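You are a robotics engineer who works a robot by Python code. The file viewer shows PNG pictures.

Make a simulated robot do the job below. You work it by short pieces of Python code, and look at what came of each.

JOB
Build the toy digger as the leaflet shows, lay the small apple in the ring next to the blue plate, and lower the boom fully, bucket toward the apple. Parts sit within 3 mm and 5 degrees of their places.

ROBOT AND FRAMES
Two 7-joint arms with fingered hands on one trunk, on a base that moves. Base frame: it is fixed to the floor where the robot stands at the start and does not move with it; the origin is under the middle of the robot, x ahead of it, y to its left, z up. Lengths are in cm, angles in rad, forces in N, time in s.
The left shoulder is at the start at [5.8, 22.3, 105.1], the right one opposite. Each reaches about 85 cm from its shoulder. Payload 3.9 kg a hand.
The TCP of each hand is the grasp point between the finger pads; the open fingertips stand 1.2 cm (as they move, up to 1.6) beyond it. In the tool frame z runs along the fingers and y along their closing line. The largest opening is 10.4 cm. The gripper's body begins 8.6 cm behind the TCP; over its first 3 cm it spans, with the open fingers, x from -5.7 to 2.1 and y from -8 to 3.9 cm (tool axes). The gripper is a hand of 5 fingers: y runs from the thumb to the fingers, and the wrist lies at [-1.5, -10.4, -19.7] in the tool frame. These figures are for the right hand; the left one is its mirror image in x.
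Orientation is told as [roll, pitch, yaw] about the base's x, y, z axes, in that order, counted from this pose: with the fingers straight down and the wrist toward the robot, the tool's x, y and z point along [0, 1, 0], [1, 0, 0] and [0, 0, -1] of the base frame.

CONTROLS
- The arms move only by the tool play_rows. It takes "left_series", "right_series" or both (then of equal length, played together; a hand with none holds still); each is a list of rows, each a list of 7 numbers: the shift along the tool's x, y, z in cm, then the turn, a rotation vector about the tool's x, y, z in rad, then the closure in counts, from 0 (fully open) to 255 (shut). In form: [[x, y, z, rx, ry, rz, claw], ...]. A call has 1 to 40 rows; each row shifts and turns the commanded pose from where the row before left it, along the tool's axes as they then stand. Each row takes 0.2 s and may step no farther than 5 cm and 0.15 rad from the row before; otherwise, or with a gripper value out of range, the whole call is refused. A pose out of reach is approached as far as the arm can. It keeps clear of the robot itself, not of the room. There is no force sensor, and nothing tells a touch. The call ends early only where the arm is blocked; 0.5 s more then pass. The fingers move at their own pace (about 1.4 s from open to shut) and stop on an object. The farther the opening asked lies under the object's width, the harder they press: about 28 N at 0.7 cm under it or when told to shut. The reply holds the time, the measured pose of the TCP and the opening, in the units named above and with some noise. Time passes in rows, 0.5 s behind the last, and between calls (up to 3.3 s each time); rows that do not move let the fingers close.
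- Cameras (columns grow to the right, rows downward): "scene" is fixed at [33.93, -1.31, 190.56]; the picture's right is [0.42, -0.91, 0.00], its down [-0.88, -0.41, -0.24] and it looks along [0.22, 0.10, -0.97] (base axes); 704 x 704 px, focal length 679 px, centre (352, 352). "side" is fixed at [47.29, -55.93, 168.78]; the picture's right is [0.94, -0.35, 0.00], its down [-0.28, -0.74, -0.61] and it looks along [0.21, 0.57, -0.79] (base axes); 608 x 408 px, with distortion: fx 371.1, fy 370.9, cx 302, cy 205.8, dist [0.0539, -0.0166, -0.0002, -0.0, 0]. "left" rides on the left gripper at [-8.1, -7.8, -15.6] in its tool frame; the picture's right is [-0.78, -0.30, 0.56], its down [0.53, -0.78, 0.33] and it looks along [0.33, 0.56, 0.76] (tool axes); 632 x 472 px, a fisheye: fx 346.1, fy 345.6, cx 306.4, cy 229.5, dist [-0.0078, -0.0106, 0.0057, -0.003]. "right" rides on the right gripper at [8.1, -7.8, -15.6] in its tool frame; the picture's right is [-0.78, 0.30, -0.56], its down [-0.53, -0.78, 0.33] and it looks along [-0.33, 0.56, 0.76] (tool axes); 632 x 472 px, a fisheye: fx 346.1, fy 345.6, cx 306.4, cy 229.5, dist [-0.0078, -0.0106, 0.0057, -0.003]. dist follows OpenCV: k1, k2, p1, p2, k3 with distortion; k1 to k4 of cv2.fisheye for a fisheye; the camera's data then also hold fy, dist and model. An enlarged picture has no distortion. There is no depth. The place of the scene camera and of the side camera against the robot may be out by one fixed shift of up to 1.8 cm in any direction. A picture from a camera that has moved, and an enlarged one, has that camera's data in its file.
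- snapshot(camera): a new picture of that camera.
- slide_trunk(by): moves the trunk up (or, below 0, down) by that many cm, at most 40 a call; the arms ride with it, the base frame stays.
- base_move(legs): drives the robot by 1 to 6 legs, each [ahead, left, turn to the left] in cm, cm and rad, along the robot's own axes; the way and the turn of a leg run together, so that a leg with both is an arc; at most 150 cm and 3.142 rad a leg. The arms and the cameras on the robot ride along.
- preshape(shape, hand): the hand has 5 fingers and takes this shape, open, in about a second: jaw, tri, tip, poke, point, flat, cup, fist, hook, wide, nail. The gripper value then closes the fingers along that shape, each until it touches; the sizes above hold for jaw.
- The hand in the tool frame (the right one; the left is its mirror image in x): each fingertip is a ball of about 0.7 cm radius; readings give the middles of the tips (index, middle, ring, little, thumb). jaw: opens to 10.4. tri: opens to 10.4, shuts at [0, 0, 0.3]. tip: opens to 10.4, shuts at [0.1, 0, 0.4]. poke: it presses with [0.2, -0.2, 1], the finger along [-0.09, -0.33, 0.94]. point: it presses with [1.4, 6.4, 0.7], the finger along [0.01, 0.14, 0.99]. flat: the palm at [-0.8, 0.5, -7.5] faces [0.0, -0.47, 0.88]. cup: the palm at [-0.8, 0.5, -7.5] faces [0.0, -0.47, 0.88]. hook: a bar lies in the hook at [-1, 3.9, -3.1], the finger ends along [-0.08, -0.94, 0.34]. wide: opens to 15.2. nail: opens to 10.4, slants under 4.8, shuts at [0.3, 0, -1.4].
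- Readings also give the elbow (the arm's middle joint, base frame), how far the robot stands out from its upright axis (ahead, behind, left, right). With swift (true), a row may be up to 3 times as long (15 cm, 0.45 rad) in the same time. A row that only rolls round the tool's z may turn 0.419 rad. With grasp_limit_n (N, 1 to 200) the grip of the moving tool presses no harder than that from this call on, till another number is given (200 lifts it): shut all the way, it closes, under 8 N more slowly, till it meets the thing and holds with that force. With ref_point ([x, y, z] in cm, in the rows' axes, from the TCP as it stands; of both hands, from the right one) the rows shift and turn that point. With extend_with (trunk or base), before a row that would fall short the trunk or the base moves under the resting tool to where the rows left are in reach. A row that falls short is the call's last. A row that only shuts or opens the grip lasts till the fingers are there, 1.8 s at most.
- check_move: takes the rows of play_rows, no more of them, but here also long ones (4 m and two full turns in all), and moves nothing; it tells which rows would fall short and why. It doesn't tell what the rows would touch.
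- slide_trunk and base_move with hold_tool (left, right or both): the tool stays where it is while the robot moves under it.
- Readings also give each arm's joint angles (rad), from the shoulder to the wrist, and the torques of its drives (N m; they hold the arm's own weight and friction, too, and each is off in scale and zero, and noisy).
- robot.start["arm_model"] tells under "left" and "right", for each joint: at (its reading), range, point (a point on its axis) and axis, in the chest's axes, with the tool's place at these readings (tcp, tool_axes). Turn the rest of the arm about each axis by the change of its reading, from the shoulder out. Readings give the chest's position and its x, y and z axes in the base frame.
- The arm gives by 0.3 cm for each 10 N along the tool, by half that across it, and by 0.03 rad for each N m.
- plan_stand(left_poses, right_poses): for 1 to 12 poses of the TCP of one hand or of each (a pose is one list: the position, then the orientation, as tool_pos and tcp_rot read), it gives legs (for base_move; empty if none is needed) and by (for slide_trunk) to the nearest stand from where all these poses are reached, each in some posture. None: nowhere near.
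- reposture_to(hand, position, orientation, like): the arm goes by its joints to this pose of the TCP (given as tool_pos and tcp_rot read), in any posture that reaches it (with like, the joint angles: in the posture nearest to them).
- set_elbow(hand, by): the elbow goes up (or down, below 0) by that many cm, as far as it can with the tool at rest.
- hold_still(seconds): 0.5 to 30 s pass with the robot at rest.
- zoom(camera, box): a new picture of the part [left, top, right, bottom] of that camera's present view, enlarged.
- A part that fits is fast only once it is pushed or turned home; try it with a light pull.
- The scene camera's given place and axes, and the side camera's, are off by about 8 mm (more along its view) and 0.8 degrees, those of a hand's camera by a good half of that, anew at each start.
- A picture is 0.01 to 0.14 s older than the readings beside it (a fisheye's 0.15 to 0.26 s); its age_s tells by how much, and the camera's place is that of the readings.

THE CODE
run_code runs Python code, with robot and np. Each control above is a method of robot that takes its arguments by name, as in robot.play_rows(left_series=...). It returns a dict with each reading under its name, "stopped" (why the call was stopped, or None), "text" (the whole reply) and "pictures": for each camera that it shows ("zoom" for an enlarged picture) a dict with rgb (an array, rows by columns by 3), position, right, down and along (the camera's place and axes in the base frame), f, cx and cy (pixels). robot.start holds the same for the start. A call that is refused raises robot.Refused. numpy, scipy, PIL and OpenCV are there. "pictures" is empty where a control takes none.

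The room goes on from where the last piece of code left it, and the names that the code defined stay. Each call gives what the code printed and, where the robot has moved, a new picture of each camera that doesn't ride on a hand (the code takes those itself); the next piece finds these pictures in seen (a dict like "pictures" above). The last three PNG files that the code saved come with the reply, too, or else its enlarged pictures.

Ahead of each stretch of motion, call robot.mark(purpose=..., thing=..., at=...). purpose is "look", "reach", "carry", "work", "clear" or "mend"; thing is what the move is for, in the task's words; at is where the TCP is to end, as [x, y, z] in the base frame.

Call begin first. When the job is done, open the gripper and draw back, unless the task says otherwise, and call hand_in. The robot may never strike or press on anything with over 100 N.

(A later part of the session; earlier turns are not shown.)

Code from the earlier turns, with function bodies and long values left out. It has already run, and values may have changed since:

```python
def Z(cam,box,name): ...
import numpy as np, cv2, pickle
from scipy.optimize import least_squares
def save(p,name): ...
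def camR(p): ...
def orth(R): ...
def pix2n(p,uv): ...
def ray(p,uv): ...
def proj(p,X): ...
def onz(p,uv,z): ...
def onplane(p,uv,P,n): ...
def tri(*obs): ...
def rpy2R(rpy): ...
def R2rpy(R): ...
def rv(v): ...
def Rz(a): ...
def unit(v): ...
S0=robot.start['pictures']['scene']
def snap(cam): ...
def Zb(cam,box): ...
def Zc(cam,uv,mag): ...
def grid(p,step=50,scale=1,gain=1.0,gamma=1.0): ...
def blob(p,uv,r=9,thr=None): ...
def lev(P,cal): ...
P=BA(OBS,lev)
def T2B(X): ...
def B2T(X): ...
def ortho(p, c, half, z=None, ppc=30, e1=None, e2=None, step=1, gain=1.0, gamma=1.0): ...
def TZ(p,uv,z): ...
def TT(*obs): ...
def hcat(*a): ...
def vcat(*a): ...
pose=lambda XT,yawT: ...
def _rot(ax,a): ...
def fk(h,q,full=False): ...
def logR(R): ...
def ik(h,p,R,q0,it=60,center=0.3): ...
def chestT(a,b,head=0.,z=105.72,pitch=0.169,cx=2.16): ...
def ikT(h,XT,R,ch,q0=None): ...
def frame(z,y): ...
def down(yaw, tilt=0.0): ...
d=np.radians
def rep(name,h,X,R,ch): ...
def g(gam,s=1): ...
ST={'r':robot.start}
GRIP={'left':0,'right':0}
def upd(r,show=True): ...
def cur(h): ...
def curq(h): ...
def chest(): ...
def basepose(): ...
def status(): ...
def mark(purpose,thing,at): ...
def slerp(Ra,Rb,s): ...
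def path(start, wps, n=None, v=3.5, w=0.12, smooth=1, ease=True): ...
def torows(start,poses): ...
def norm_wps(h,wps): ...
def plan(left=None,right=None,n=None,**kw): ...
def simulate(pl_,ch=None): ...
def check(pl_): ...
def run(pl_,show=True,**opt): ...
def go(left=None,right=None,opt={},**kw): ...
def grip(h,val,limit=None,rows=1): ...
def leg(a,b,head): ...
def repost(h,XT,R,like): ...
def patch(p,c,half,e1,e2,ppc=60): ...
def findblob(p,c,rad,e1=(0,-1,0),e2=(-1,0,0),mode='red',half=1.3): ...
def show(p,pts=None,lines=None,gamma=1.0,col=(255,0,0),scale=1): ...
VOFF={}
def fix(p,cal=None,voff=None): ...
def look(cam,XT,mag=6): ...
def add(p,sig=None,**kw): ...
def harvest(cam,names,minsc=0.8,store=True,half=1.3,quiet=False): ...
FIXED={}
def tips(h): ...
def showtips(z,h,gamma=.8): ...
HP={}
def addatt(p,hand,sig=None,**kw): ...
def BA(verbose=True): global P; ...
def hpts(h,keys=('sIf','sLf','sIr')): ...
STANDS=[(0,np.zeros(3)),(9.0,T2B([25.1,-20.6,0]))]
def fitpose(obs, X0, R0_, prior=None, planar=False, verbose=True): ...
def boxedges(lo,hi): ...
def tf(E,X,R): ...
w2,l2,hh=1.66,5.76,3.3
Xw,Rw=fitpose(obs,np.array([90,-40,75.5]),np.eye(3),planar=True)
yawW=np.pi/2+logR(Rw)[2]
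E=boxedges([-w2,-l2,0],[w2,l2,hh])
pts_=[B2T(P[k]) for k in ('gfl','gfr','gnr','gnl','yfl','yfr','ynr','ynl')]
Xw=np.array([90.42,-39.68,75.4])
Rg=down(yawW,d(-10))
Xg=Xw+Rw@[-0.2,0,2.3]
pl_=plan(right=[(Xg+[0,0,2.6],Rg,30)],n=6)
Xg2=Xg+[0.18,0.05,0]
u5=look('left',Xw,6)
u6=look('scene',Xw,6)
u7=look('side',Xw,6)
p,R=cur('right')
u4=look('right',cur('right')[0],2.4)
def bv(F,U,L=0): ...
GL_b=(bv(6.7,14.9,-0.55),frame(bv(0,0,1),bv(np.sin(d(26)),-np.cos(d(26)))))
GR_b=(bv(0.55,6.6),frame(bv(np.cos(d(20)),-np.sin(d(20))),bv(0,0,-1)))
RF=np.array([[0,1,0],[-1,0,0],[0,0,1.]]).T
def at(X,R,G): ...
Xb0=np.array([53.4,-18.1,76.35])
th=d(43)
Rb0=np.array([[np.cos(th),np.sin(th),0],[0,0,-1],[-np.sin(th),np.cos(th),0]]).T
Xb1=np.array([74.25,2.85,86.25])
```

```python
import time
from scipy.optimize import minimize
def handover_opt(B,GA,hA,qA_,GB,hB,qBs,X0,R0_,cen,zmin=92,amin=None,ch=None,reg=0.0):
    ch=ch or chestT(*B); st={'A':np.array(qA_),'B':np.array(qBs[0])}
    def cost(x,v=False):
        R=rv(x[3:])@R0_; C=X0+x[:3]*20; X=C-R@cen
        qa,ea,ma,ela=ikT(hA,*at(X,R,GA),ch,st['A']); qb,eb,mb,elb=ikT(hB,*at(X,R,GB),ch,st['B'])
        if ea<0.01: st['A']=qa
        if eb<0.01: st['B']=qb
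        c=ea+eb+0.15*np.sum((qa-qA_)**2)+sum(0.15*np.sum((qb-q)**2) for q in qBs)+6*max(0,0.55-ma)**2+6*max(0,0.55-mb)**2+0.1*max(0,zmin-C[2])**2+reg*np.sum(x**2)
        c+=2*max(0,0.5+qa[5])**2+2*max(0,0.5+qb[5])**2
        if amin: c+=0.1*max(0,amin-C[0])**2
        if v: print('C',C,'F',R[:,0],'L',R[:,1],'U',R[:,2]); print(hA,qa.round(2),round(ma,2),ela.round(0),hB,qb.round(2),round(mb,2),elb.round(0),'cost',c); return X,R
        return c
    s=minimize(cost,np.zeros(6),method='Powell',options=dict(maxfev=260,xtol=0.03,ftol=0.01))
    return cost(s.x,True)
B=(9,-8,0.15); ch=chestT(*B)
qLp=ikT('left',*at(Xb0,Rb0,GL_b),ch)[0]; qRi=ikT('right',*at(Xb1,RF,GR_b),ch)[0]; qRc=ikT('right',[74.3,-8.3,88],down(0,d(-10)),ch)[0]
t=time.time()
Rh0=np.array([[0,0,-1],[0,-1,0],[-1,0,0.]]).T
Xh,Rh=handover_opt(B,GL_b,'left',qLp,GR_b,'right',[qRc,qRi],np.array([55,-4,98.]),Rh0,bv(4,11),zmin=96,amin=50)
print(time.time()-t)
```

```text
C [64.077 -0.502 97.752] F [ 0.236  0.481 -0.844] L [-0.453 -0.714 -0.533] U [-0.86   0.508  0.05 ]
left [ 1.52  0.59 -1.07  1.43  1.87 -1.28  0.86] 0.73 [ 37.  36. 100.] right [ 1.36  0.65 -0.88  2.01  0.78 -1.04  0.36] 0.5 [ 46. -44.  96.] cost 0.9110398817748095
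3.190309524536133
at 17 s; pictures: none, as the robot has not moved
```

```python
# counterweight in the hand
Gw=(R.T@(Xw-p),R.T@Rw)   # origin and axes in the tool frame (p,R: tool at the grasp)
print(Gw)
mark('carry','counterweight',[74.3,-8.3,84.0])
r=upd(robot.base_move(legs=[leg(*B)])); STANDS.append((r['time']-0.3,T2B([B[0],B[1],0])))
def tool_for(Xo,Ro,G):
    Rt=Ro@G[1].T; return Xo-Rt@G[0],Rt
Xrib=np.array([74.15,-8.4,81.85]); Rcw=Rz(-np.pi/2)
pt,Rt=tool_for(Xrib+[0,0,3.3],Rcw,Gw); print(pt,Rt)
pL,RL=at(Xb0,Rb0,GL_b)
pl_=plan(right=[(pt+[0,-1,3.5],Rt),(pt,Rt,None,3)],left=[(pL+[0,0,11],RL)]); simulate(pl_); check(pl_)
```

```text
(array([ 0.366, -0.13 ,  2.26 ]), array([[-0.984, -0.007, -0.177],
       [-0.007,  1.   ,  0.004],
       [ 0.177,  0.005, -0.984]]))
t 19.7 base [ 9.218 -8.044  0.144] chest [ 11.193  -7.586 105.57 ]
  left [ 56.429  20.436 110.03 ] y [ 0.99   0.141 -0.002] z [-0.002 -0.    -1.   ] open 10.36 q [ 1.81  0.7  -0.79  1.8   1.2  -2.01  0.85]
  right [ 73.434 -18.059  91.71 ] y [-0.127  0.992  0.   ] z [ 0.175  0.022 -0.984] open 11.4 q [ 1.61  0.64 -1.09  1.16  1.8  -1.44 -1.11]
[74.271 -8.359 87.44 ] [[-0.007  1.     0.005]
 [ 0.984  0.007 -0.177]
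 [-0.177  0.004 -0.984]]
sim left 20 rows err 0.00 margin 0.23 [ 1.92  0.49 -1.64  2.28  1.06 -1.32  1.38] elbow [ 39.  33. 110.]
sim right 20 rows err 0.00 margin 0.52 [ 1.82  0.34 -1.63  1.39  0.99 -1.45  1.16] elbow [ 50. -34. 107.]
every row is in reach
left fingertips at the last pose, as now bent (base frame): [[51.7, 13.6, 87.7], [51.8, 15.3, 87.6], [51.9, 17.0, 88.0], [51.6, 18.5, 89.9], [40.0, 14.3, 87.7]]
right fingertips at the last pose, as now bent (base frame): [[78.3, 21.1, 87.4], [78.8, 19.3, 87.4], [78.8, 17.7, 87.8], [79.1, 16.5, 89.9], [66.6, 15.9, 87.4]]
at 20 s; pictures: scene, side
```

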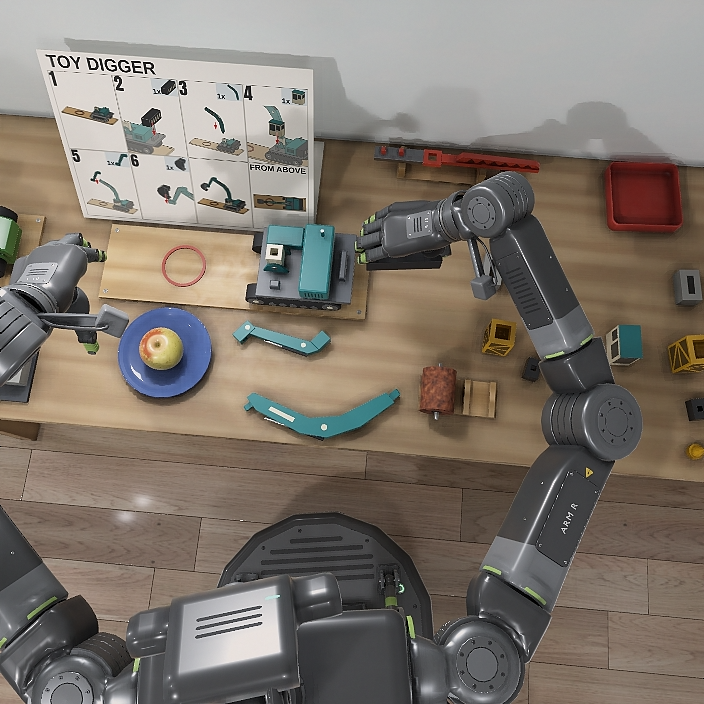

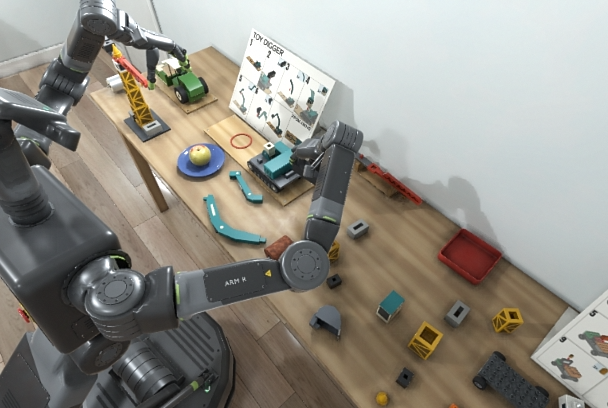

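```python
i1=harvest('left',['d1','d2','db','scn','scf','sln','slf','hl','hr'],quiet=True,minsc=0.85)
i2=harvest('right',['d1','d2','db','scn','scf','sln','slf'],quiet=True,minsc=0.85)
def autoscrews(cam,h,store=True,minsc=0.55):
    p_,R_=cur(h); M=np.array([-1,1,1.]) if h=='left' else np.ones(3)
    e1=R_@(unit(HP['sIf']-HP['sLf'])*M); e2=R_@(unit(HP['sIf']-HP['sIr'])*M); n=np.cross(e1,e2)*(1 if h=='right' else -1)
    z=look(cam,p_+R_@(HP['sIf']*M),6); dv=unit(B2T(fix(z)['position'])-p_); out={}; ims=[]
    if abs(dv@n)<0.4: return None
    yy,xx=np.mgrid[-18:19,-18:19]; rr=np.hypot(xx,yy)/60
    T_=(np.exp(-((rr-0.11)/0.04)**2)-np.exp(-((rr-0.195)/0.03)**2)-np.exp(-(rr/0.05)**2)).astype(np.float32)
    for k in ('sIf','sLf','sIr'):
        c=p_+R_@(HP[k]*M); im,X=patch(z,c,0.8,e1,e2); m=cv2.matchTemplate(im[...,1].astype(np.float32),T_,cv2.TM_CCOEFF_NORMED); _,sc,_,loc=cv2.minMaxLoc(m)
        Xc=X[loc[1]+18,loc[0]+18]; im=im.copy(); cv2.circle(im,(loc[0]+18,loc[1]+18),14,(255,0,0),1); ims.append(im)
        print(cam,h,k,'%.2f'%sc,Xc-c)
        if sc>minsc: out[k]=proj(fix(z),T2B(Xc))
    if store and out: addatt(z,h,sig=3.5 if cam=='scene' else 2.0,**out)
    return hcat(*ims)
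ims=[autoscrews(c_,h_) for c_ in ('scene','side') for h_ in ('left','right')]
save(vcat(*[i for i in ims if i is not None],i1,i2),'a1.png')
BA()
for k in ('scn','scf','sln','slf','pnr','pfr','sfl','sfr','snr','snl','db','d1','d2'): print(k,B2T(P[k]))
zsA=look('scene',[74.2,-2,83]); zlA=look('left',[74.2,-2,83],5); zrA=look('right',[74.2,-6,83],3)
zt=B2T(P['pnr'])[2]+1.5
save(hcat(*[ortho(z,[74.2,-8.2,zt],(3,7.5),ppc=55,step=1,gamma=.7) for z in (zsA,zlA,zrA)]),'a2.png')
```

```text
left d1 score 1.00 off [-0.092 -0.142  0.   ]
left d2 score 1.00 off [-0.092 -0.125  0.   ]
left db score 1.00 off [-0.075 -0.142  0.   ]
left scn score 0.96 off [-0.108 -0.142  0.   ]
left sln score 0.97 off [-0.092 -0.208  0.   ]
left slf score 0.96 off [-0.175 -0.225  0.   ]
right d1 score 1.00 off [0.025 0.242 0.   ]
right d2 score 0.99 off [0.008 0.192 0.   ]
right db score 1.00 off [-0.025  0.142  0.   ]
right scn score 0.97 off [0.058 0.175 0.   ]
right sln score 0.91 off [0.042 0.492 0.   ]
right slf score 0.91 off [0.108 0.508 0.   ]
scene left sIf 0.32 [-0.053 -0.049  0.045]
scene left sLf 0.19 [ 0.037  0.148 -0.044]
scene left sIr 0.37 [-0.021 -0.079  0.024]
scene right sIf 0.26 [-0.171  0.042 -0.076]
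scene right sLf 0.26 [-0.138  0.072 -0.09 ]
scene right sIr 0.27 [ 0.481  0.356 -0.13 ]
cost 76.57576080281875 shift [ 0.273 -0.961 -0.538] stands [[ 0.     0.     0.   ]
 [-0.038 -0.019 -0.365]
 [ 0.009  0.002 -0.089]] hb [[-0.026 -0.007  0.044  0.37   0.125  0.189]
 [ 0.024  0.011 -0.042 -0.215  0.138 -0.222]]
scene [ 1.175 -0.221  0.83 ] [ 9.781 -7.395 -5.038]
side [ 0.339  1.536 -0.477] [3.953 3.522 2.28 ]
left [ 0.172 -0.239 -1.077] [-5.315  4.222 -4.216]
right [ 0.027 -0.163 -0.37 ] [-1.71  -3.015  3.012]
('right', 0.0) [-0.083  0.018  0.084] [-0.7   -1.032 -0.646]
('right', 6.3) [0.059 0.249 0.004] [ 0.066 -0.898  2.319]
('right', 9.8) [-0.025 -0.122 -0.045] [-0.946  0.68  -0.548]
('right', 19.7) [ 0.005  0.054 -0.002] [-1.589 -0.523  0.137]
  big pnr left ('left', 0.0) [2.641 1.726]
  big yfl left ('left', 0.0) [0.003 2.941]
hl [68.073  6.243 78.782] sd [0.089 0.109 0.219]
scn [ 68.32  -11.612  76.896]
scf [ 79.929 -11.649  76.881]
sln [68.412 33.266 76.888]
slf [80.027 33.226 76.885]
pnr [ 67.937 -10.134  82.377]
pfr [ 80.307 -10.196  82.389]
sfl [75.53   4.031 86.757]
sfr [75.553  1.51  86.756]
snr [72.999  1.536 86.755]
snl [72.944  4.087 86.76 ]
db [47.585 -7.544 77.877]
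d1 [63.607  7.216 78.028]
d2 [61.318 -2.645 77.871]
at 20 s; pictures: a1.png, a2.png
```

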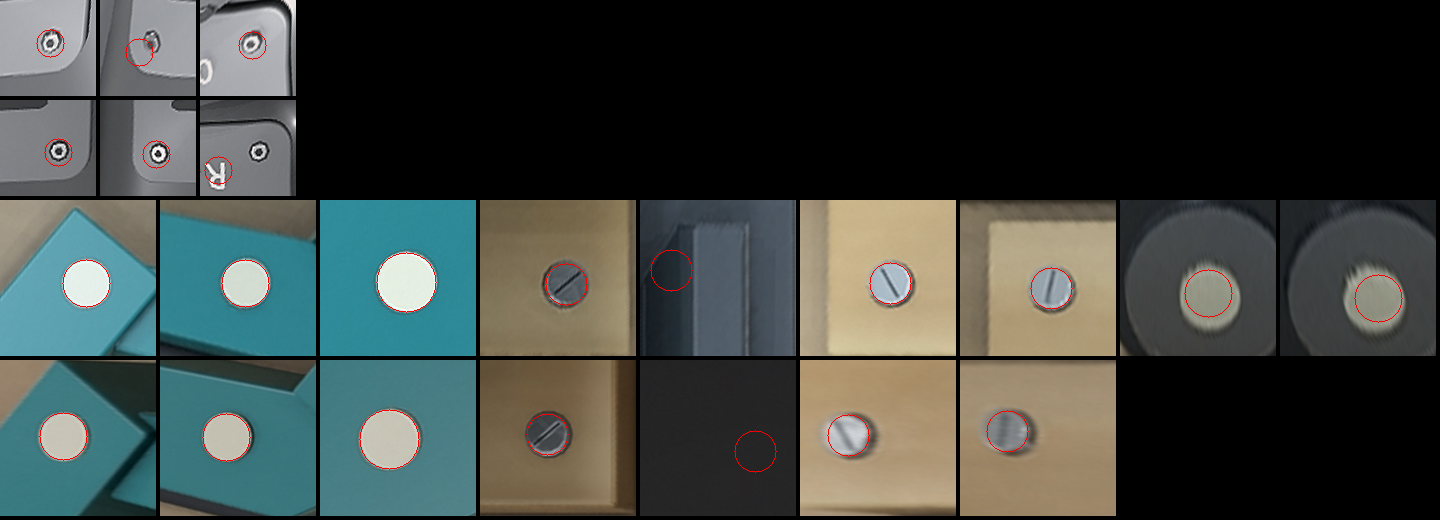

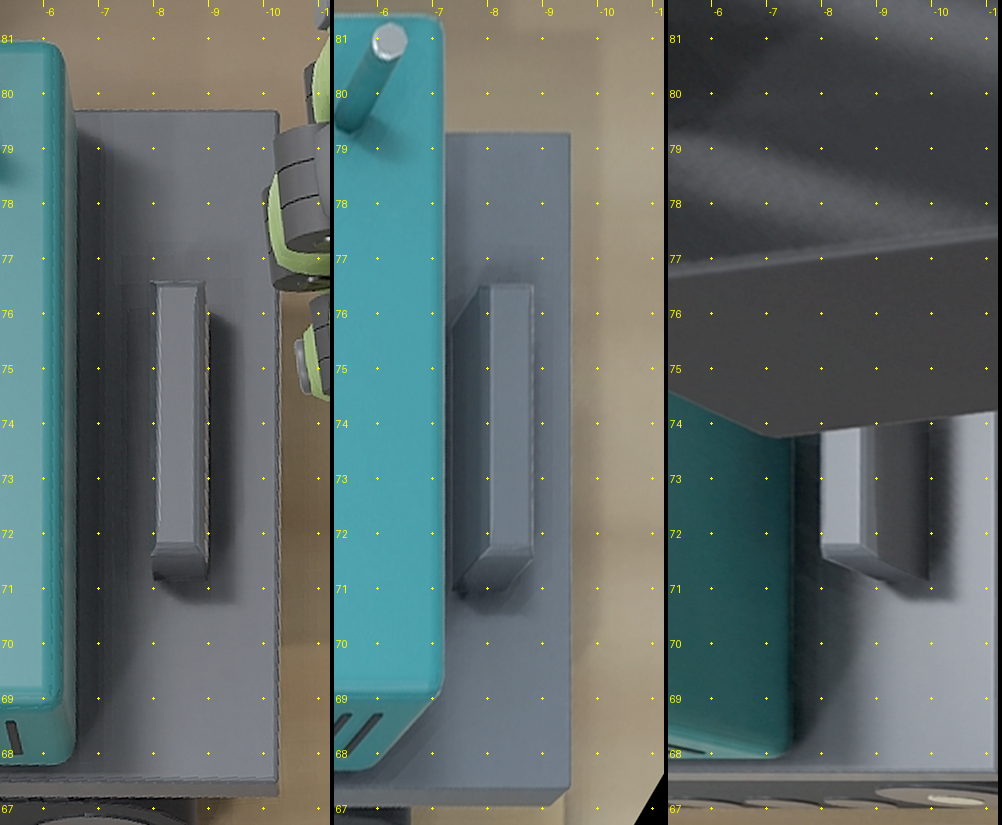

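```python
t1=look('left',tips('left')[1],6); t2=look('left',tips('left')[4],6); t3=look('side',cur('left')[0],6); t4=look('scene',cur('left')[0]+[-2,0,0],6)
save(vcat(hcat(showtips(t1,'left'),showtips(t2,'left')),hcat(cv2.resize(showtips(t3,'left'),None,fx=1.5,fy=1.5,interpolation=cv2.INTER_CUBIC),showtips(t4,'left'))),'a1.png')
print(HP)
```

```text
{'sIf': array([ -0.177,   0.011, -11.648]), 'sLf': array([ -2.601,  -0.028, -11.661]), 'sIr': array([ -0.184,  -2.479, -13.488]), 'dip': array([ 1.367,  5.307, -1.293]), 'pip': array([ 1.629,  4.371, -3.752]), 'thc': array([ 0.973, -5.321, -2.045])}
at 20 s; pictures: a1.png
```

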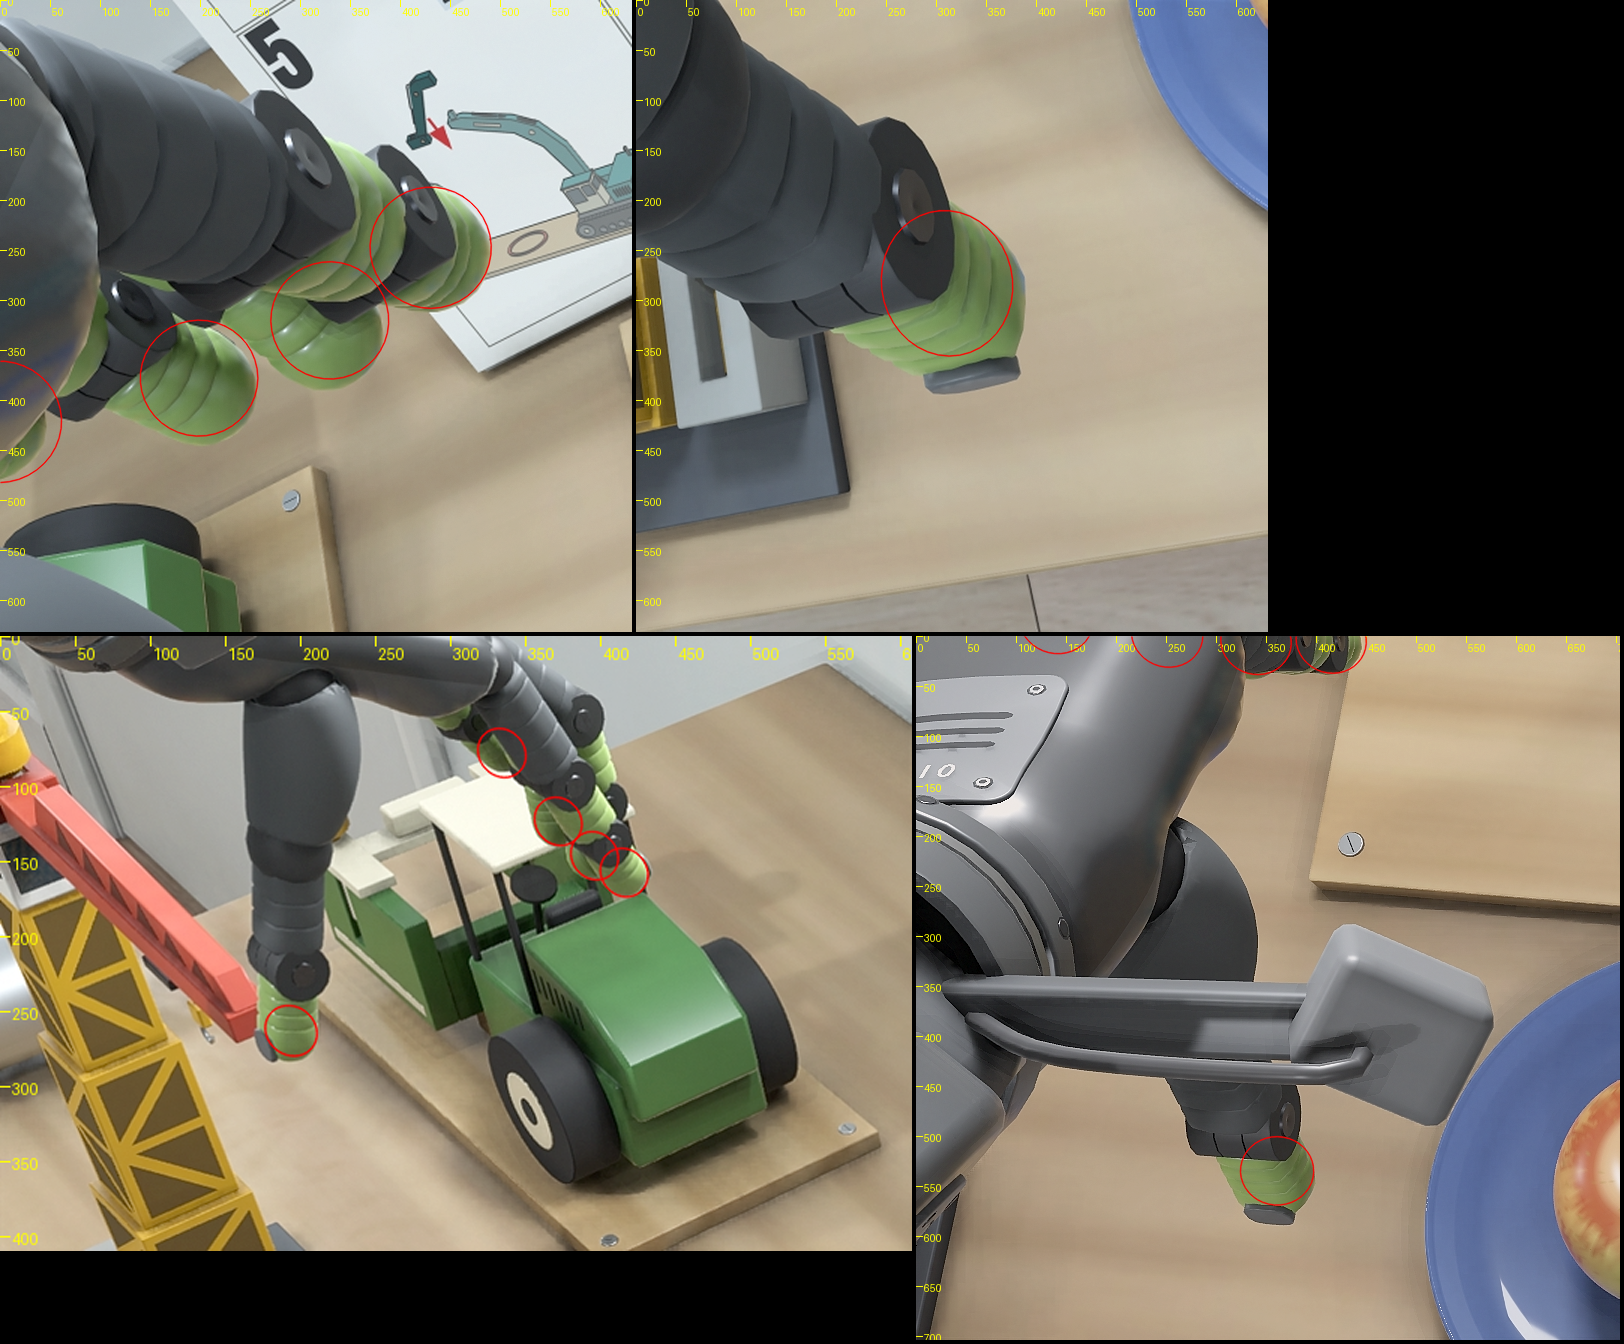

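```python
FIXED['dip']=(HP['dip'].copy(),0.08)
X,e=TT((S0,(27,331)),(t3,(168,252))); print('jib tip',X,e)
k1=look('side',X+[0,10,-4],3.5); k2=look('left',X+[0,8,-4],2.5)
save(hcat(show(k1,[X],scale=1.3),show(k2,[X])),'a1.png')
zsP=look('scene',[58,21,79],6); zdP=look('side',[58,21,79],6); zlP=look('left',[58,21,79],4)
save(vcat(hcat(show(zsP),show(zlP)),show(zdP)),'a2.png')
```

```text
jib tip [ 53.273  31.616 103.23 ] [0.133 0.133]
at 20 s; pictures: a1.png, a2.png
```

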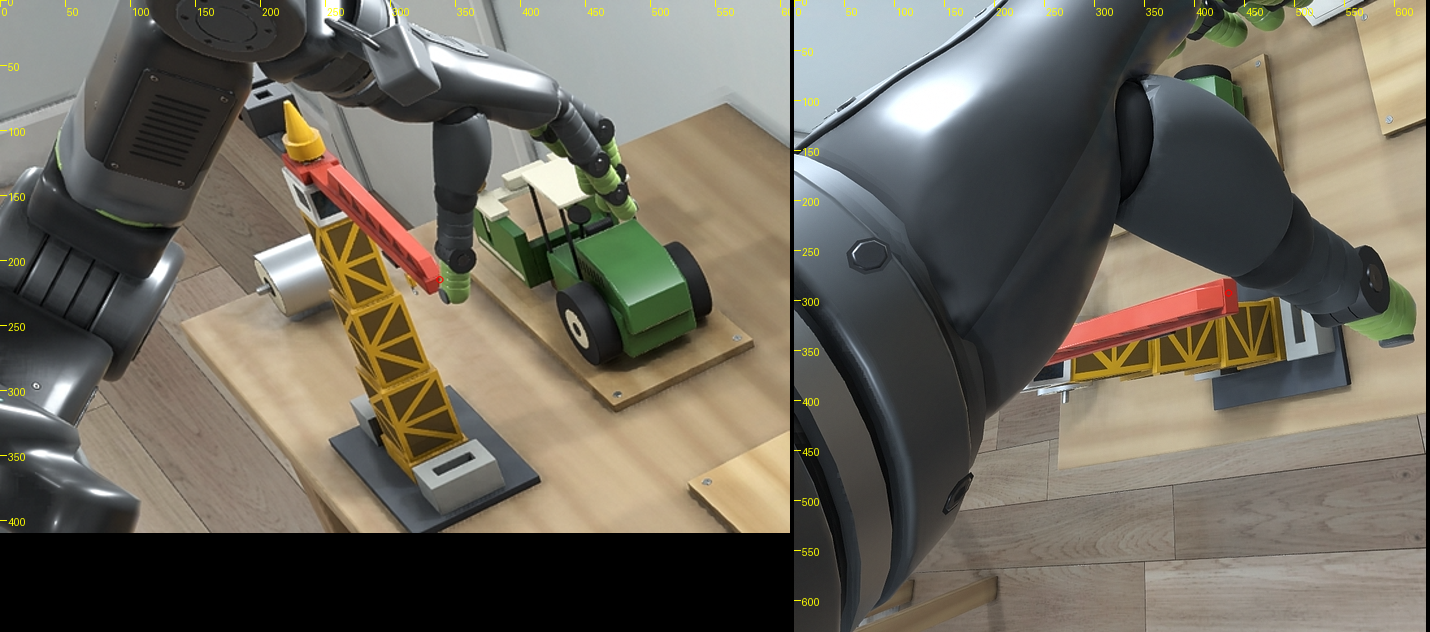

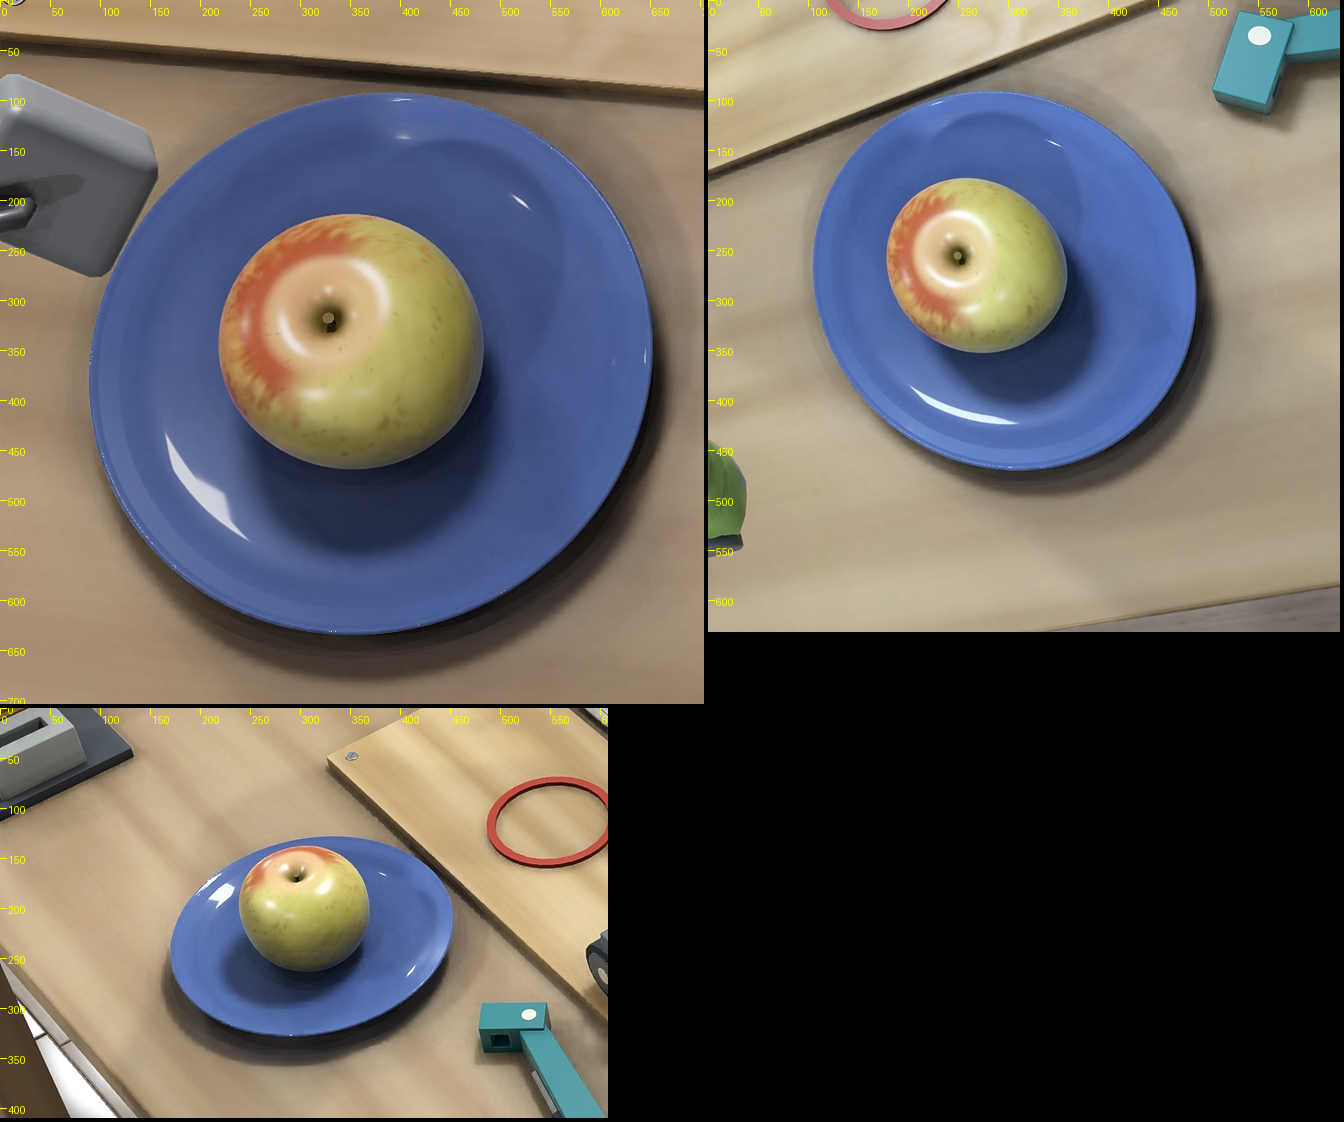

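```python
print('crane apex',TT((k1,(289/1.3,102/1.3))) if False else '')
print('crane base corner',TT((k1,(540/1.3,479/1.3)),(k2,(1351-794,384))))
o_,d_=ray(fix(k1),(289/1.3,102/1.3)); o_=B2T(o_); d_=B2T(d_); print('apex',o_+d_*(53.5-o_[0])/d_[0])
o_,d_=ray(fix(k1),(254/1.3,97/1.3)); o_=B2T(o_); d_=B2T(d_); print('tail',o_+d_*(53.5-o_[0])/d_[0])
o_,d_=ray(fix(k1),(415/1.3,292/1.3)); o_=B2T(o_); d_=B2T(d_); print('hook',o_+d_*(53.2-o_[0])/d_[0])
print('apple stem',TT((zsP,(328,318)),(zlP,(250,256)),(zdP,(296,170))))
lib12=r'''
def boxpts(lo,hi,step=0.8,X=np.zeros(3),R=np.eye(3)):
    g=[np.linspace(lo[i],hi[i],max(2,int(np.ceil((hi[i]-lo[i])/step))+1)) for i in range(3)]
    G=np.stack(np.meshgrid(*g,indexing='ij'),-1).reshape(-1,3)
    m=np.any(np.isclose(G,lo)|np.isclose(G,hi),axis=1); return X+G[m]@R.T
def polypts(poly,half,step=0.5):
    poly=np.array(poly,float); out=[]
    for A_,B_ in zip(poly,np.roll(poly,-1,0)):
        for q in np.linspace(A_,B_,int(np.linalg.norm(B_-A_)/step)+2):
            for l in np.linspace(-half,half,int(2*half/step)+2): out.append([q[0],l,q[1]])
    return np.array(out)
TAB=75.9
OBST={}
OBST['crane']=np.vstack([boxpts([52,31.3,101.5],[54.6,62,105.5]),boxpts([51,44,76],[56,52,112],1.5),boxpts([52.5,34,98],[54,37.5,102]),boxpts([47.5,39,76],[59,56,80],1.5)])
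s_=np.linspace(0,1,36)[:,None,None]; t_=np.linspace(-2.5,40.5,50)[None,:,None]
OBST['leaflet']=(np.array([82.3,0,76])*(1-s_)+np.array([97.2,0,102.6])*s_+t_*np.array([0,1,0])).reshape(-1,3)
OBST['digger']=np.vstack([boxpts([67.9,-10.2,76.9],[80.4,5,82.4]),boxpts([68.3,-6.5,82.4],[80.1,-1.1,86.0],.5),boxpts([76.2,-1.1,82.4],[80.1,4.4,85]),boxpts([72.2,1.5,82.4],[76.2,4.1,86.75],.5),boxpts([77.8,-5,86],[78.4,-4.4,87.7],.4),boxpts([67.9,5,76.9],[80.4,8.3,81])])
OBST['tower1']=boxpts([62,-37.6,76],[66.8,-33,84.3]); OBST['tower2']=boxpts([60.5,-71,76],[66.2,-65.2,86.6])
OBST['roller']=boxpts([51,-36.5,76],[60.5,-23,82.5]); OBST['apple']=boxpts([54.9,17.8,77],[61.5,24.4,82.8])
OBST['smallblack']=boxpts([59,-44,76],[63.5,-40.5,79])
def handcaps(h,p,R,op=10.4,open34=None):
    M=np.array([-1,1,1.]) if h=='left' else np.ones(3); y=op/2+0.7; y34=y if open34 is None else open34/2+0.7
    def fz(y): return -6.3+np.sqrt(max(7.2**2-(y-3.3)**2,1))
    C=[]
    for nm,x,yy,kn,dz in (('index',.6,y,(1.0,3.0,-6.3),0),('middle',-1.1,y,(-1.0,3.2,-6.3),0),('ring',-2.8,y34,(-2.8,2.8,-6.5),-.4),('little',-4.3,y34,(-4.6,1.8,-7.2),-2.0)):
        tip=np.array([x,yy,fz(yy)+dz]); kn=np.array(kn); mid=(tip+kn)/2+np.array([0,1.0,0])
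        C+=[(nm+'tip',tip,tip*.6+mid*.4,.72),(nm,tip*.6+mid*.4,mid,.88),(nm,mid,kn,.95)]
    tt=np.array([0,-y,0.3]); tb=np.array([0.3,-3.2,-9.5]); tm=tt*.55+tb*.45
    C+=[('thumbtip',tt,tt*.85+tb*.15,.8),('thumb',tt*.8+tb*.2,tm,1.0),('thumb',tm*.75+tb*.25,tb,1.75)]
    for x in (0.5,-1.7,-3.9): C.append(('palm',np.array([x,2.0,-7.6]),np.array([x*.6-.6,-4,-12.3]),1.9))
    W=np.array([-1.5,-10.4,-19.7]); f=np.array([0,.602,.799])
    C+=[('flange',W+4*f,W+6.5*f,4.0),('cam',np.array([8.6,-8.6,-16.7]),np.array([8.6,-8.6,-16.7]),2.6),('cam',W+5*f,np.array([8.6,-8.6,-16.7]),1.5)]
    return [(n,p+R@(a*M),p+R@(b*M),r) for n,a,b,r in C]
def armcaps(h,q,ch):
    c,Rc=ch; pts=fk(h,q,True)[2]@Rc.T+c
    return [('upper',pts[1],pts[3],5.3),('elbow',pts[3],pts[3],6.2),('fore',pts[3],pts[5],4.6),('wrist',pts[5],pts[5],6.0)]
def segd(Pn,a,b):
    v=b-a; t=np.clip((Pn-a)@v/max(v@v,1e-9),0,1); return np.linalg.norm(Pn-a-t[:,None]*v,axis=1)
def clear(caps,obst=None,skip=()):
    out={}
    for k,Pn in (obst or OBST).items():
        if k in skip: continue
        out[k]=min((segd(Pn,a,b).min()-r,n) for n,a,b,r in caps)
    if obst is None:
        out['table']=min([(min(a[2],b[2])-r-TAB,n) for n,a,b,r in caps if max(a[0],b[0])+r>44.3] or [(99,'')])
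    return out
def capcap(A_,B_):
    best=(99,'','')
    for n,a,b,r in A_:
        Pn=np.linspace(a,b,int(np.linalg.norm(b-a)/0.7)+2)
        for m,c,e,s in B_:
            dd=segd(Pn,c,e).min()-r-s
            if dd<best[0]: best=(round(dd,1),n,m)
    return best
def opening(h,gr): return (15.2 if ST['r'][h+'_shape']=='wide' else 10.4)*(1-gr/255)
def simulate(pl_,ch=None,skip=(),lim=4,ops={},q0={},extra={}):
    ch=ch or chest(); Q={h:q0.get(h,curq(h)) for h in ('left','right')}; N=len(list(pl_.values())[0][1]); worst={}; mm={h:9 for h in pl_}; ee={h:0 for h in pl_}; aa=(99,)
    for i in range(N):
        caps={}
        for h in ('left','right'):
            if h in pl_:
                p,R,gr=pl_[h][1][i]; Q[h],e,m,el=ikT(h,p,R,ch,Q[h]); mm[h]=min(mm[h],m); ee[h]=max(ee[h],e)
            else: p,R=cur(h); gr=GRIP[h]
            caps[h]=handcaps(h,p,R,ops.get(h,opening(h,gr)))+armcaps(h,Q[h],ch)
            if h in pl_:
                res=clear(caps[h],skip=skip)
                if extra: res.update(clear(caps[h],extra))
                for k,v in res.items():
                    if v[0]<worst.get((h,k),(99,))[0]: worst[(h,k)]=(round(v[0],1),v[1],i)
        x=capcap(caps['left'],caps['right'])
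        if x[0]<aa[0]: aa=(*x,i)
    for h in pl_: print('sim',h,N,'rows err %.2f margin %.2f'%(ee[h],mm[h]),Q[h].round(2),'elbow',(ch[0]+ch[1]@fk(h,Q[h],True)[2][3]).round(0))
    print('  near:',{k:(float(v[0]),)+v[1:] for k,v in worst.items() if v[0]<lim or (k[1]=='crane' and v[0]<9)},'arm-arm',aa)
    return Q
'''
open('lib12.py','w').write(lib12); exec(lib12)
# rib and in-hand pose with the new calibration
Xrib=np.array([74.1,-8.42,82.38]); Gw=(R.T@(np.array([90.5,-39.68,75.95])-p),R.T@Rw)
pt,Rt=tool_for(Xrib+[0,0,3.0],Rcw,Gw)
Xb0=np.array([53.5,-18.1,76.9]); pL,RL=at(Xb0,Rb0,GL_b)
pl_=plan(right=[(pt+[0,-1,3.0],Rt),(pt,Rt,None,3)],left=[(pL+[0,0,11],RL)]); simulate(pl_)
```

```text
crane apex 
crane base corner (array([51.32 , 31.663, 88.847]), array([4.142, 4.142]))
apex [ 53.5    51.432 106.953]
tail [ 53.5    60.41  103.603]
hook [53.2   37.861 99.064]
apple stem (array([58.205, 20.864, 81.835]), array([0.056, 0.047, 0.029]))
sim left 19 rows err 0.00 margin 0.24 [ 1.93  0.49 -1.63  2.27  1.08 -1.32  1.37] elbow [ 39.  33. 110.]
sim right 19 rows err 0.00 margin 0.53 [ 1.81  0.34 -1.63  1.39  0.98 -1.46  1.17] elbow [ 51. -34. 107.]
  near: {('left', 'crane'): (7.9, 'elbow', 18), ('right', 'digger'): (0.7, 'indextip', 18)} arm-arm (np.float64(7.3), 'index', 'cam', 12)
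at 20 s; pictures: none, as the robot has not moved
```

```python
run(pl_)
def cwpose():
    p_,R_=cur('right'); return p_+R_@Gw[0],R_@Gw[1]
RIB=boxedges([71.6,-8.92,82.38],[76.6,-7.92,83.88]); DECK=boxedges([67.93,-10.17,81.8],[80.31,5.0,82.38])
Xc,Rc_=cwpose(); print(Xc,logR(Rc_@Rcw.T))
c1=look('right',Xc,2.3); c2=look('left',Xc,4); c3=look('side',Xc,6); c4=look('scene',Xc,6)
save(vcat(hcat(show(c1,gamma=.55),show(c2,gamma=.6)),hcat(show(c3,gamma=.6),show(c4,gamma=.6))),'a1.png')
L_=tf(E,Xc,Rc_)+RIB+DECK
save(vcat(hcat(show(c1,None,L_,gamma=.55),show(c2,None,L_,gamma=.6)),hcat(show(c3,None,L_,gamma=.6),show(c4,None,L_,gamma=.6))),'a2.png')
```

```text
t 24.7 base [ 9.227 -8.048  0.144] chest [ 11.178  -7.656 105.72 ]
  left [48.092 -2.71  88.62 ] y [ 0.934 -0.357  0.003] z [ 0.004  0.002 -1.   ] open 10.36 q [ 1.6   0.46 -1.32  2.28  0.97 -1.6   1.22]
  right [74.237 -8.25  87.   ] y [1.    0.01  0.006] z [ 0.008 -0.175 -0.985] open 11.24 q [ 1.65  0.34 -1.4   1.4   0.8  -1.57  1.08]
  miss left [-0.146 -0.077  0.17 ] [ 0.002 -0.004  0.001]
  miss right [ 0.018  0.05  -0.12 ] [ 0.002 -0.002  0.003]
[74.121 -8.367 85.26 ] [ 0.002 -0.002  0.003]
at 25 s; pictures: scene, side, a1.png, a2.png
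```

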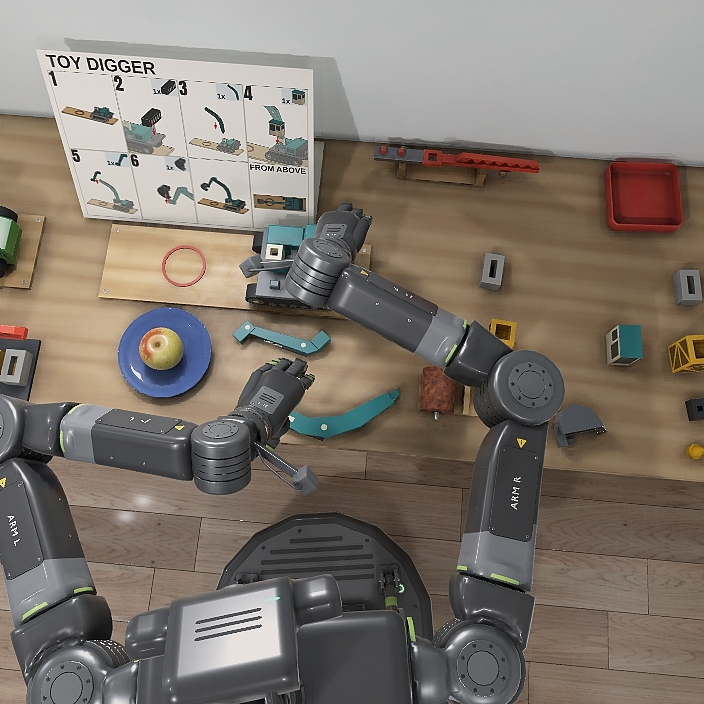

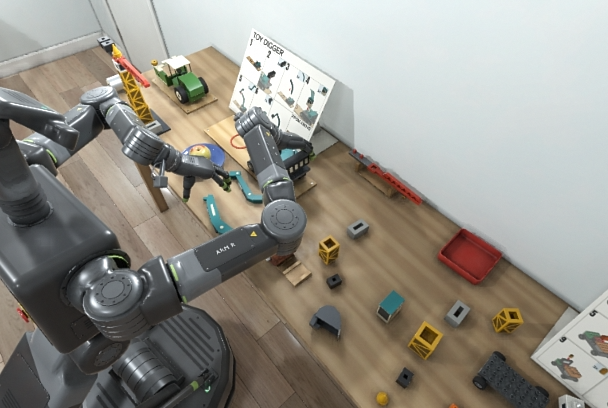

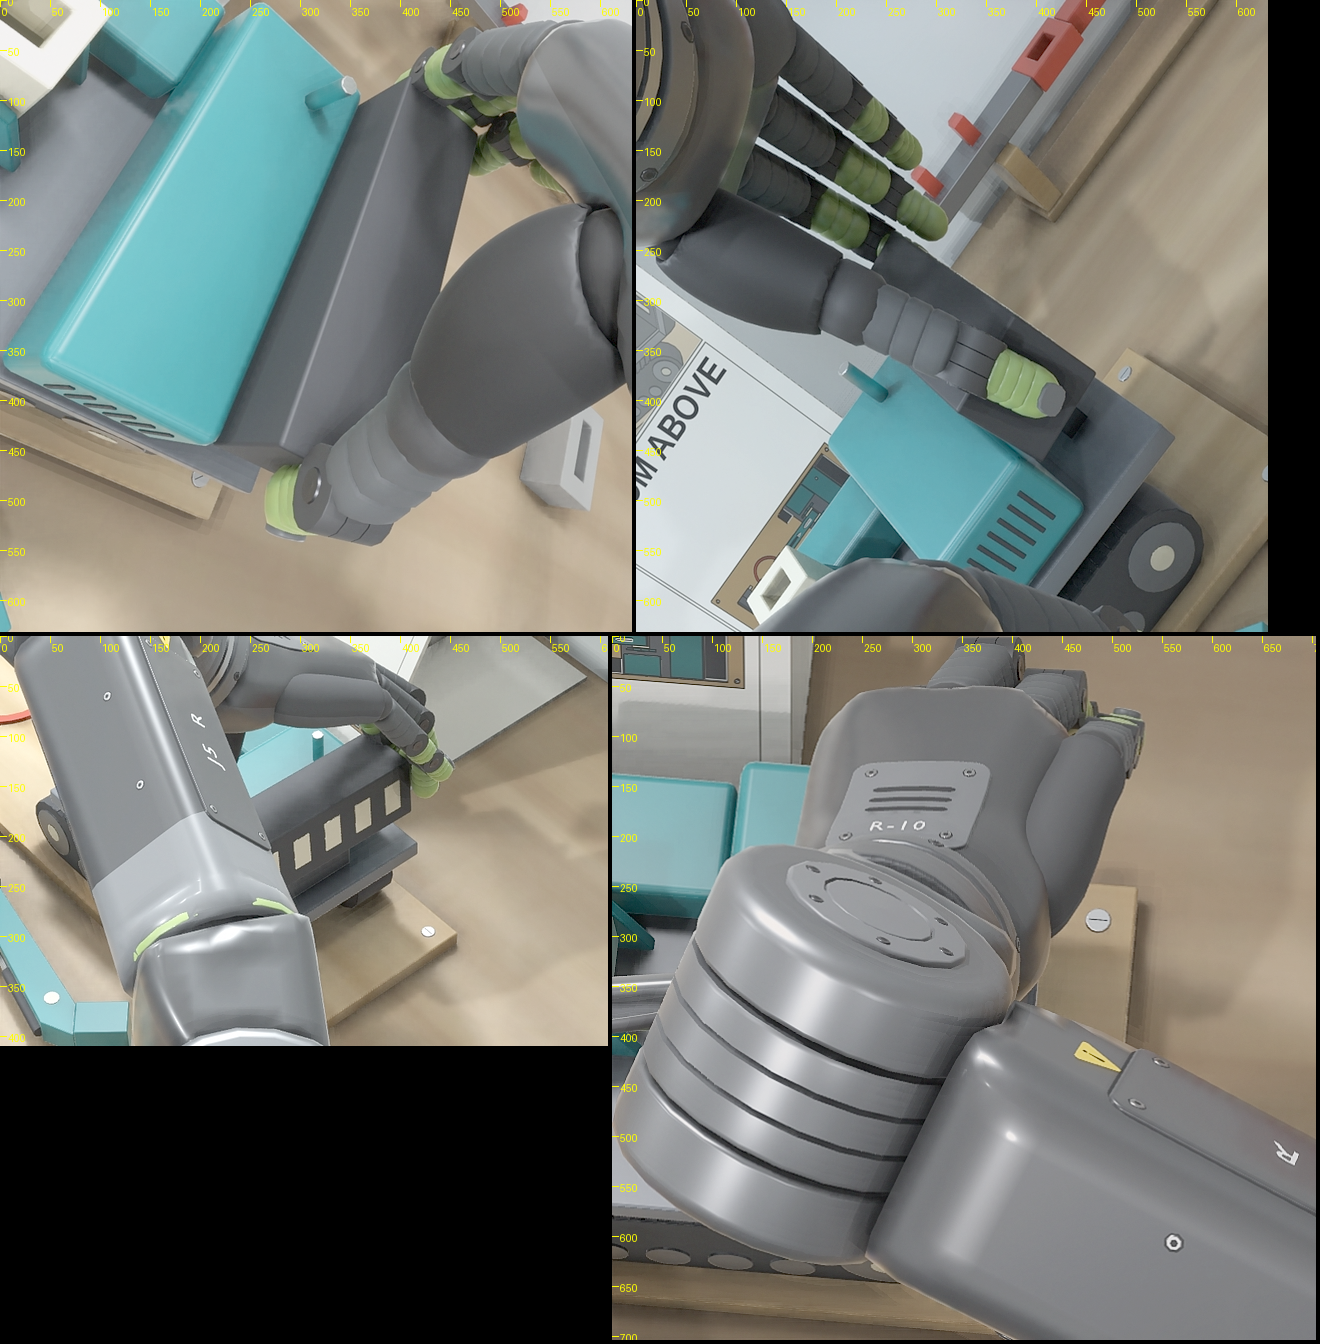

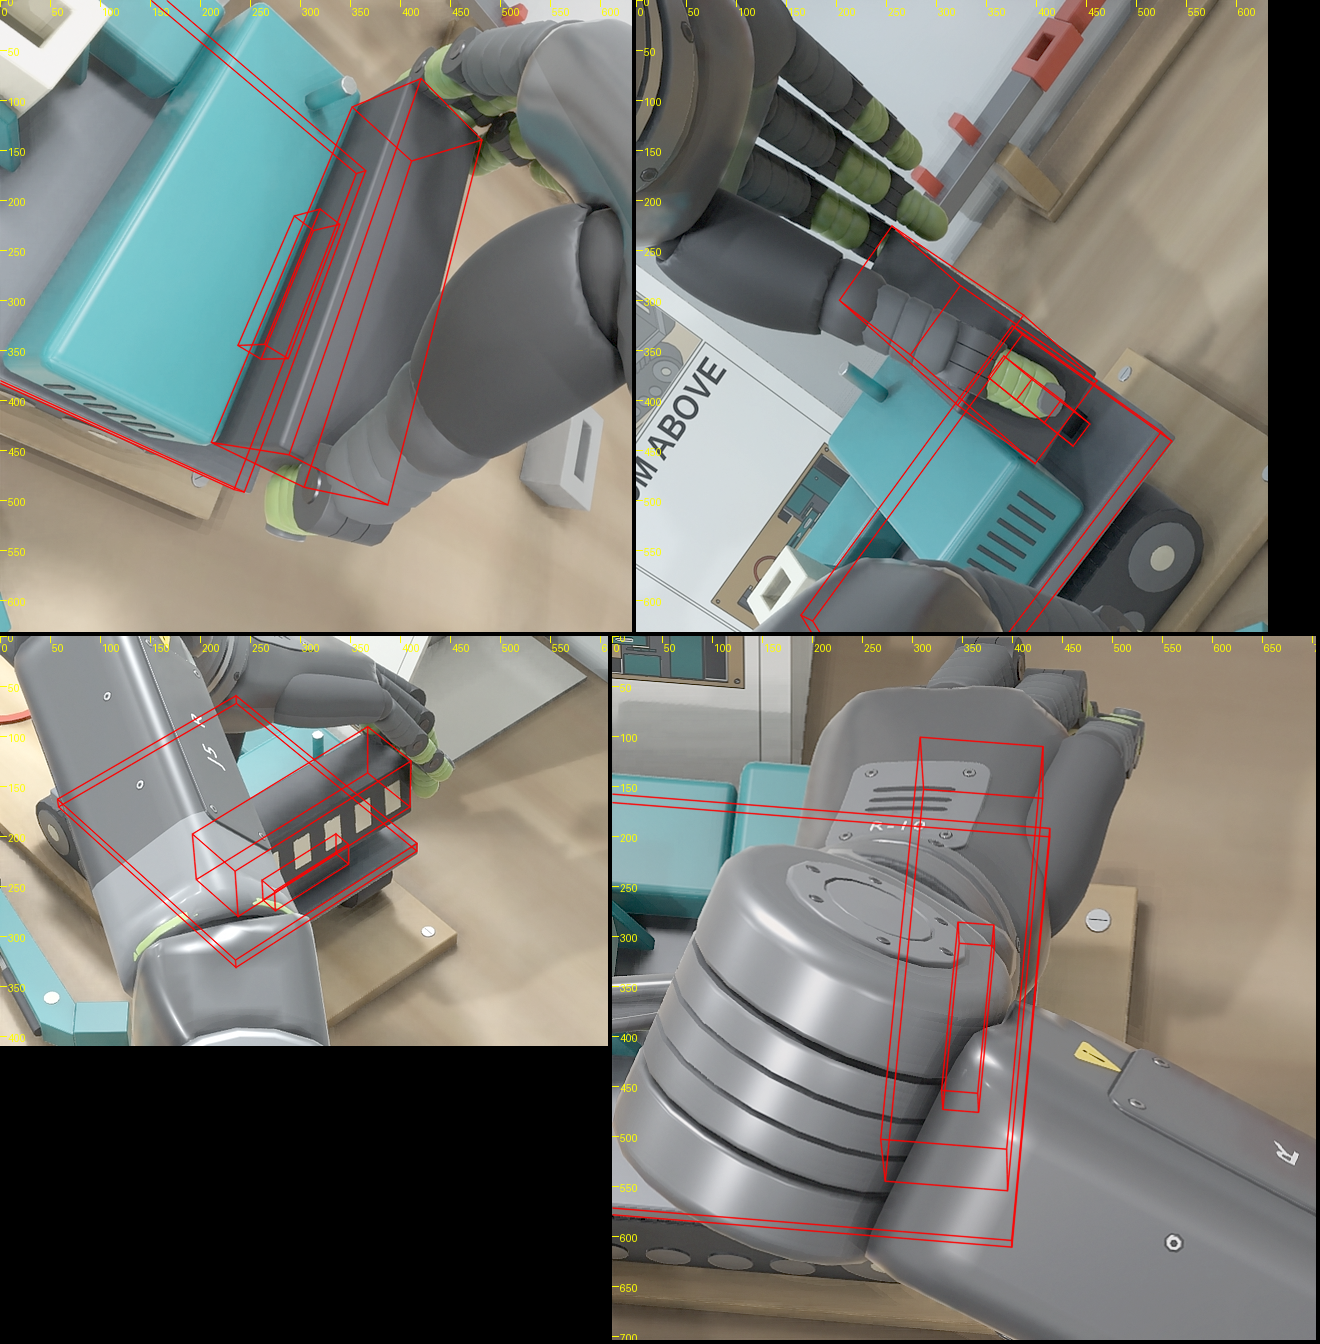

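```python
lib13=r'''
def register(p,obs,sp=0.12,sr=0.004):
    # obs: (table-frame point, pixel) in one or more pictures of the same view; sets the view's small offset
    key=p['view']; obs=[o if len(o)==3 else (p,)+tuple(o) for o in obs]
    def res(x):
        r=[]
        for pp,X,uv in obs:
            q=fix(pp,voff={key:x}); n=pix2n(q,uv)[0]; dv=(T2B(X)-q['position'])@camR(q); r+=list((dv-n*(dv@n))/0.035)
        return np.r_[r,x[:3]/sp,x[3:]/sr]
    s=least_squares(res,np.zeros(6),loss='soft_l1',f_scale=2); VOFF[key]=s.x
    e=res(s.x)[:3*len(obs)].reshape(-1,3); print('register',key,s.x[:3],s.x[3:]*1000,'resid',(np.linalg.norm(e,axis=1)*0.035).round(2))
def PT(k): return B2T(P[k])
'''
open('lib13.py','w').write(lib13); exec(lib13)
register(c2,[(PT('pnr'),(538,437)),(PT('hr'),(526,558)),(PT('scf'),(489,373)),(PT('exh'),(208,369))])
register(c1,[(PT('exh'),(349,85)),(PT('scn'),(199,479)),(PT('pnr'),(251,492))])
obs=[(c2,(w2,-l2,hh),(387,316)),(c2,(w2,-l2,0),(459,373)),(c2,(-w2,-l2,0),(404,463)),(c2,(-w2,-l2,hh),(325,402)),
(c1,(-w2,-l2,hh),(283,452)),(c1,(-w2,l2,hh),(417,78)),(c1,(-w2,-l2,0),(216,441)),(c1,(w2,l2,hh),(478,138)),(c3,(w2,l2,hh),(410,126)),(c3,(w2,l2,0),(410,172))]
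X_,R_=fitpose(obs,Xc,Rc_,prior=np.array([.4,.4,.4,.03,.03,.03])); print(X_,'vs',Xc,logR(R_@Rcw.T))
L_=tf(E,X_,R_)+RIB+DECK
save(hcat(show(c1,None,L_,gamma=.55),show(c2,None,L_,gamma=.6)),'a1.png')
```

```text
register ('left', 24.7) [-0.153 -0.096  0.057] [-4.844  1.82  -0.953] resid [0.46 0.04 0.04 0.03]
register ('right', 24.7) [-0.23   0.062  0.111] [ 3.434  0.979 -0.32 ] resid [0.02 0.09 0.08]
resid cm [('left', 0.06), ('left', 0.18), ('left', 0.03), ('left', 0.13), ('right', 0.17), ('right', 0.04), ('right', 0.04), ('right', 0.08), ('side', 0.02), ('side', 0.06)]
sd [0.029 0.033 0.03  0.011 0.004 0.004]
[74.153 -8.352 85.06 ] vs [74.121 -8.367 85.26 ] [-0.034  0.016  0.006]
at 25 s; pictures: a1.png
```

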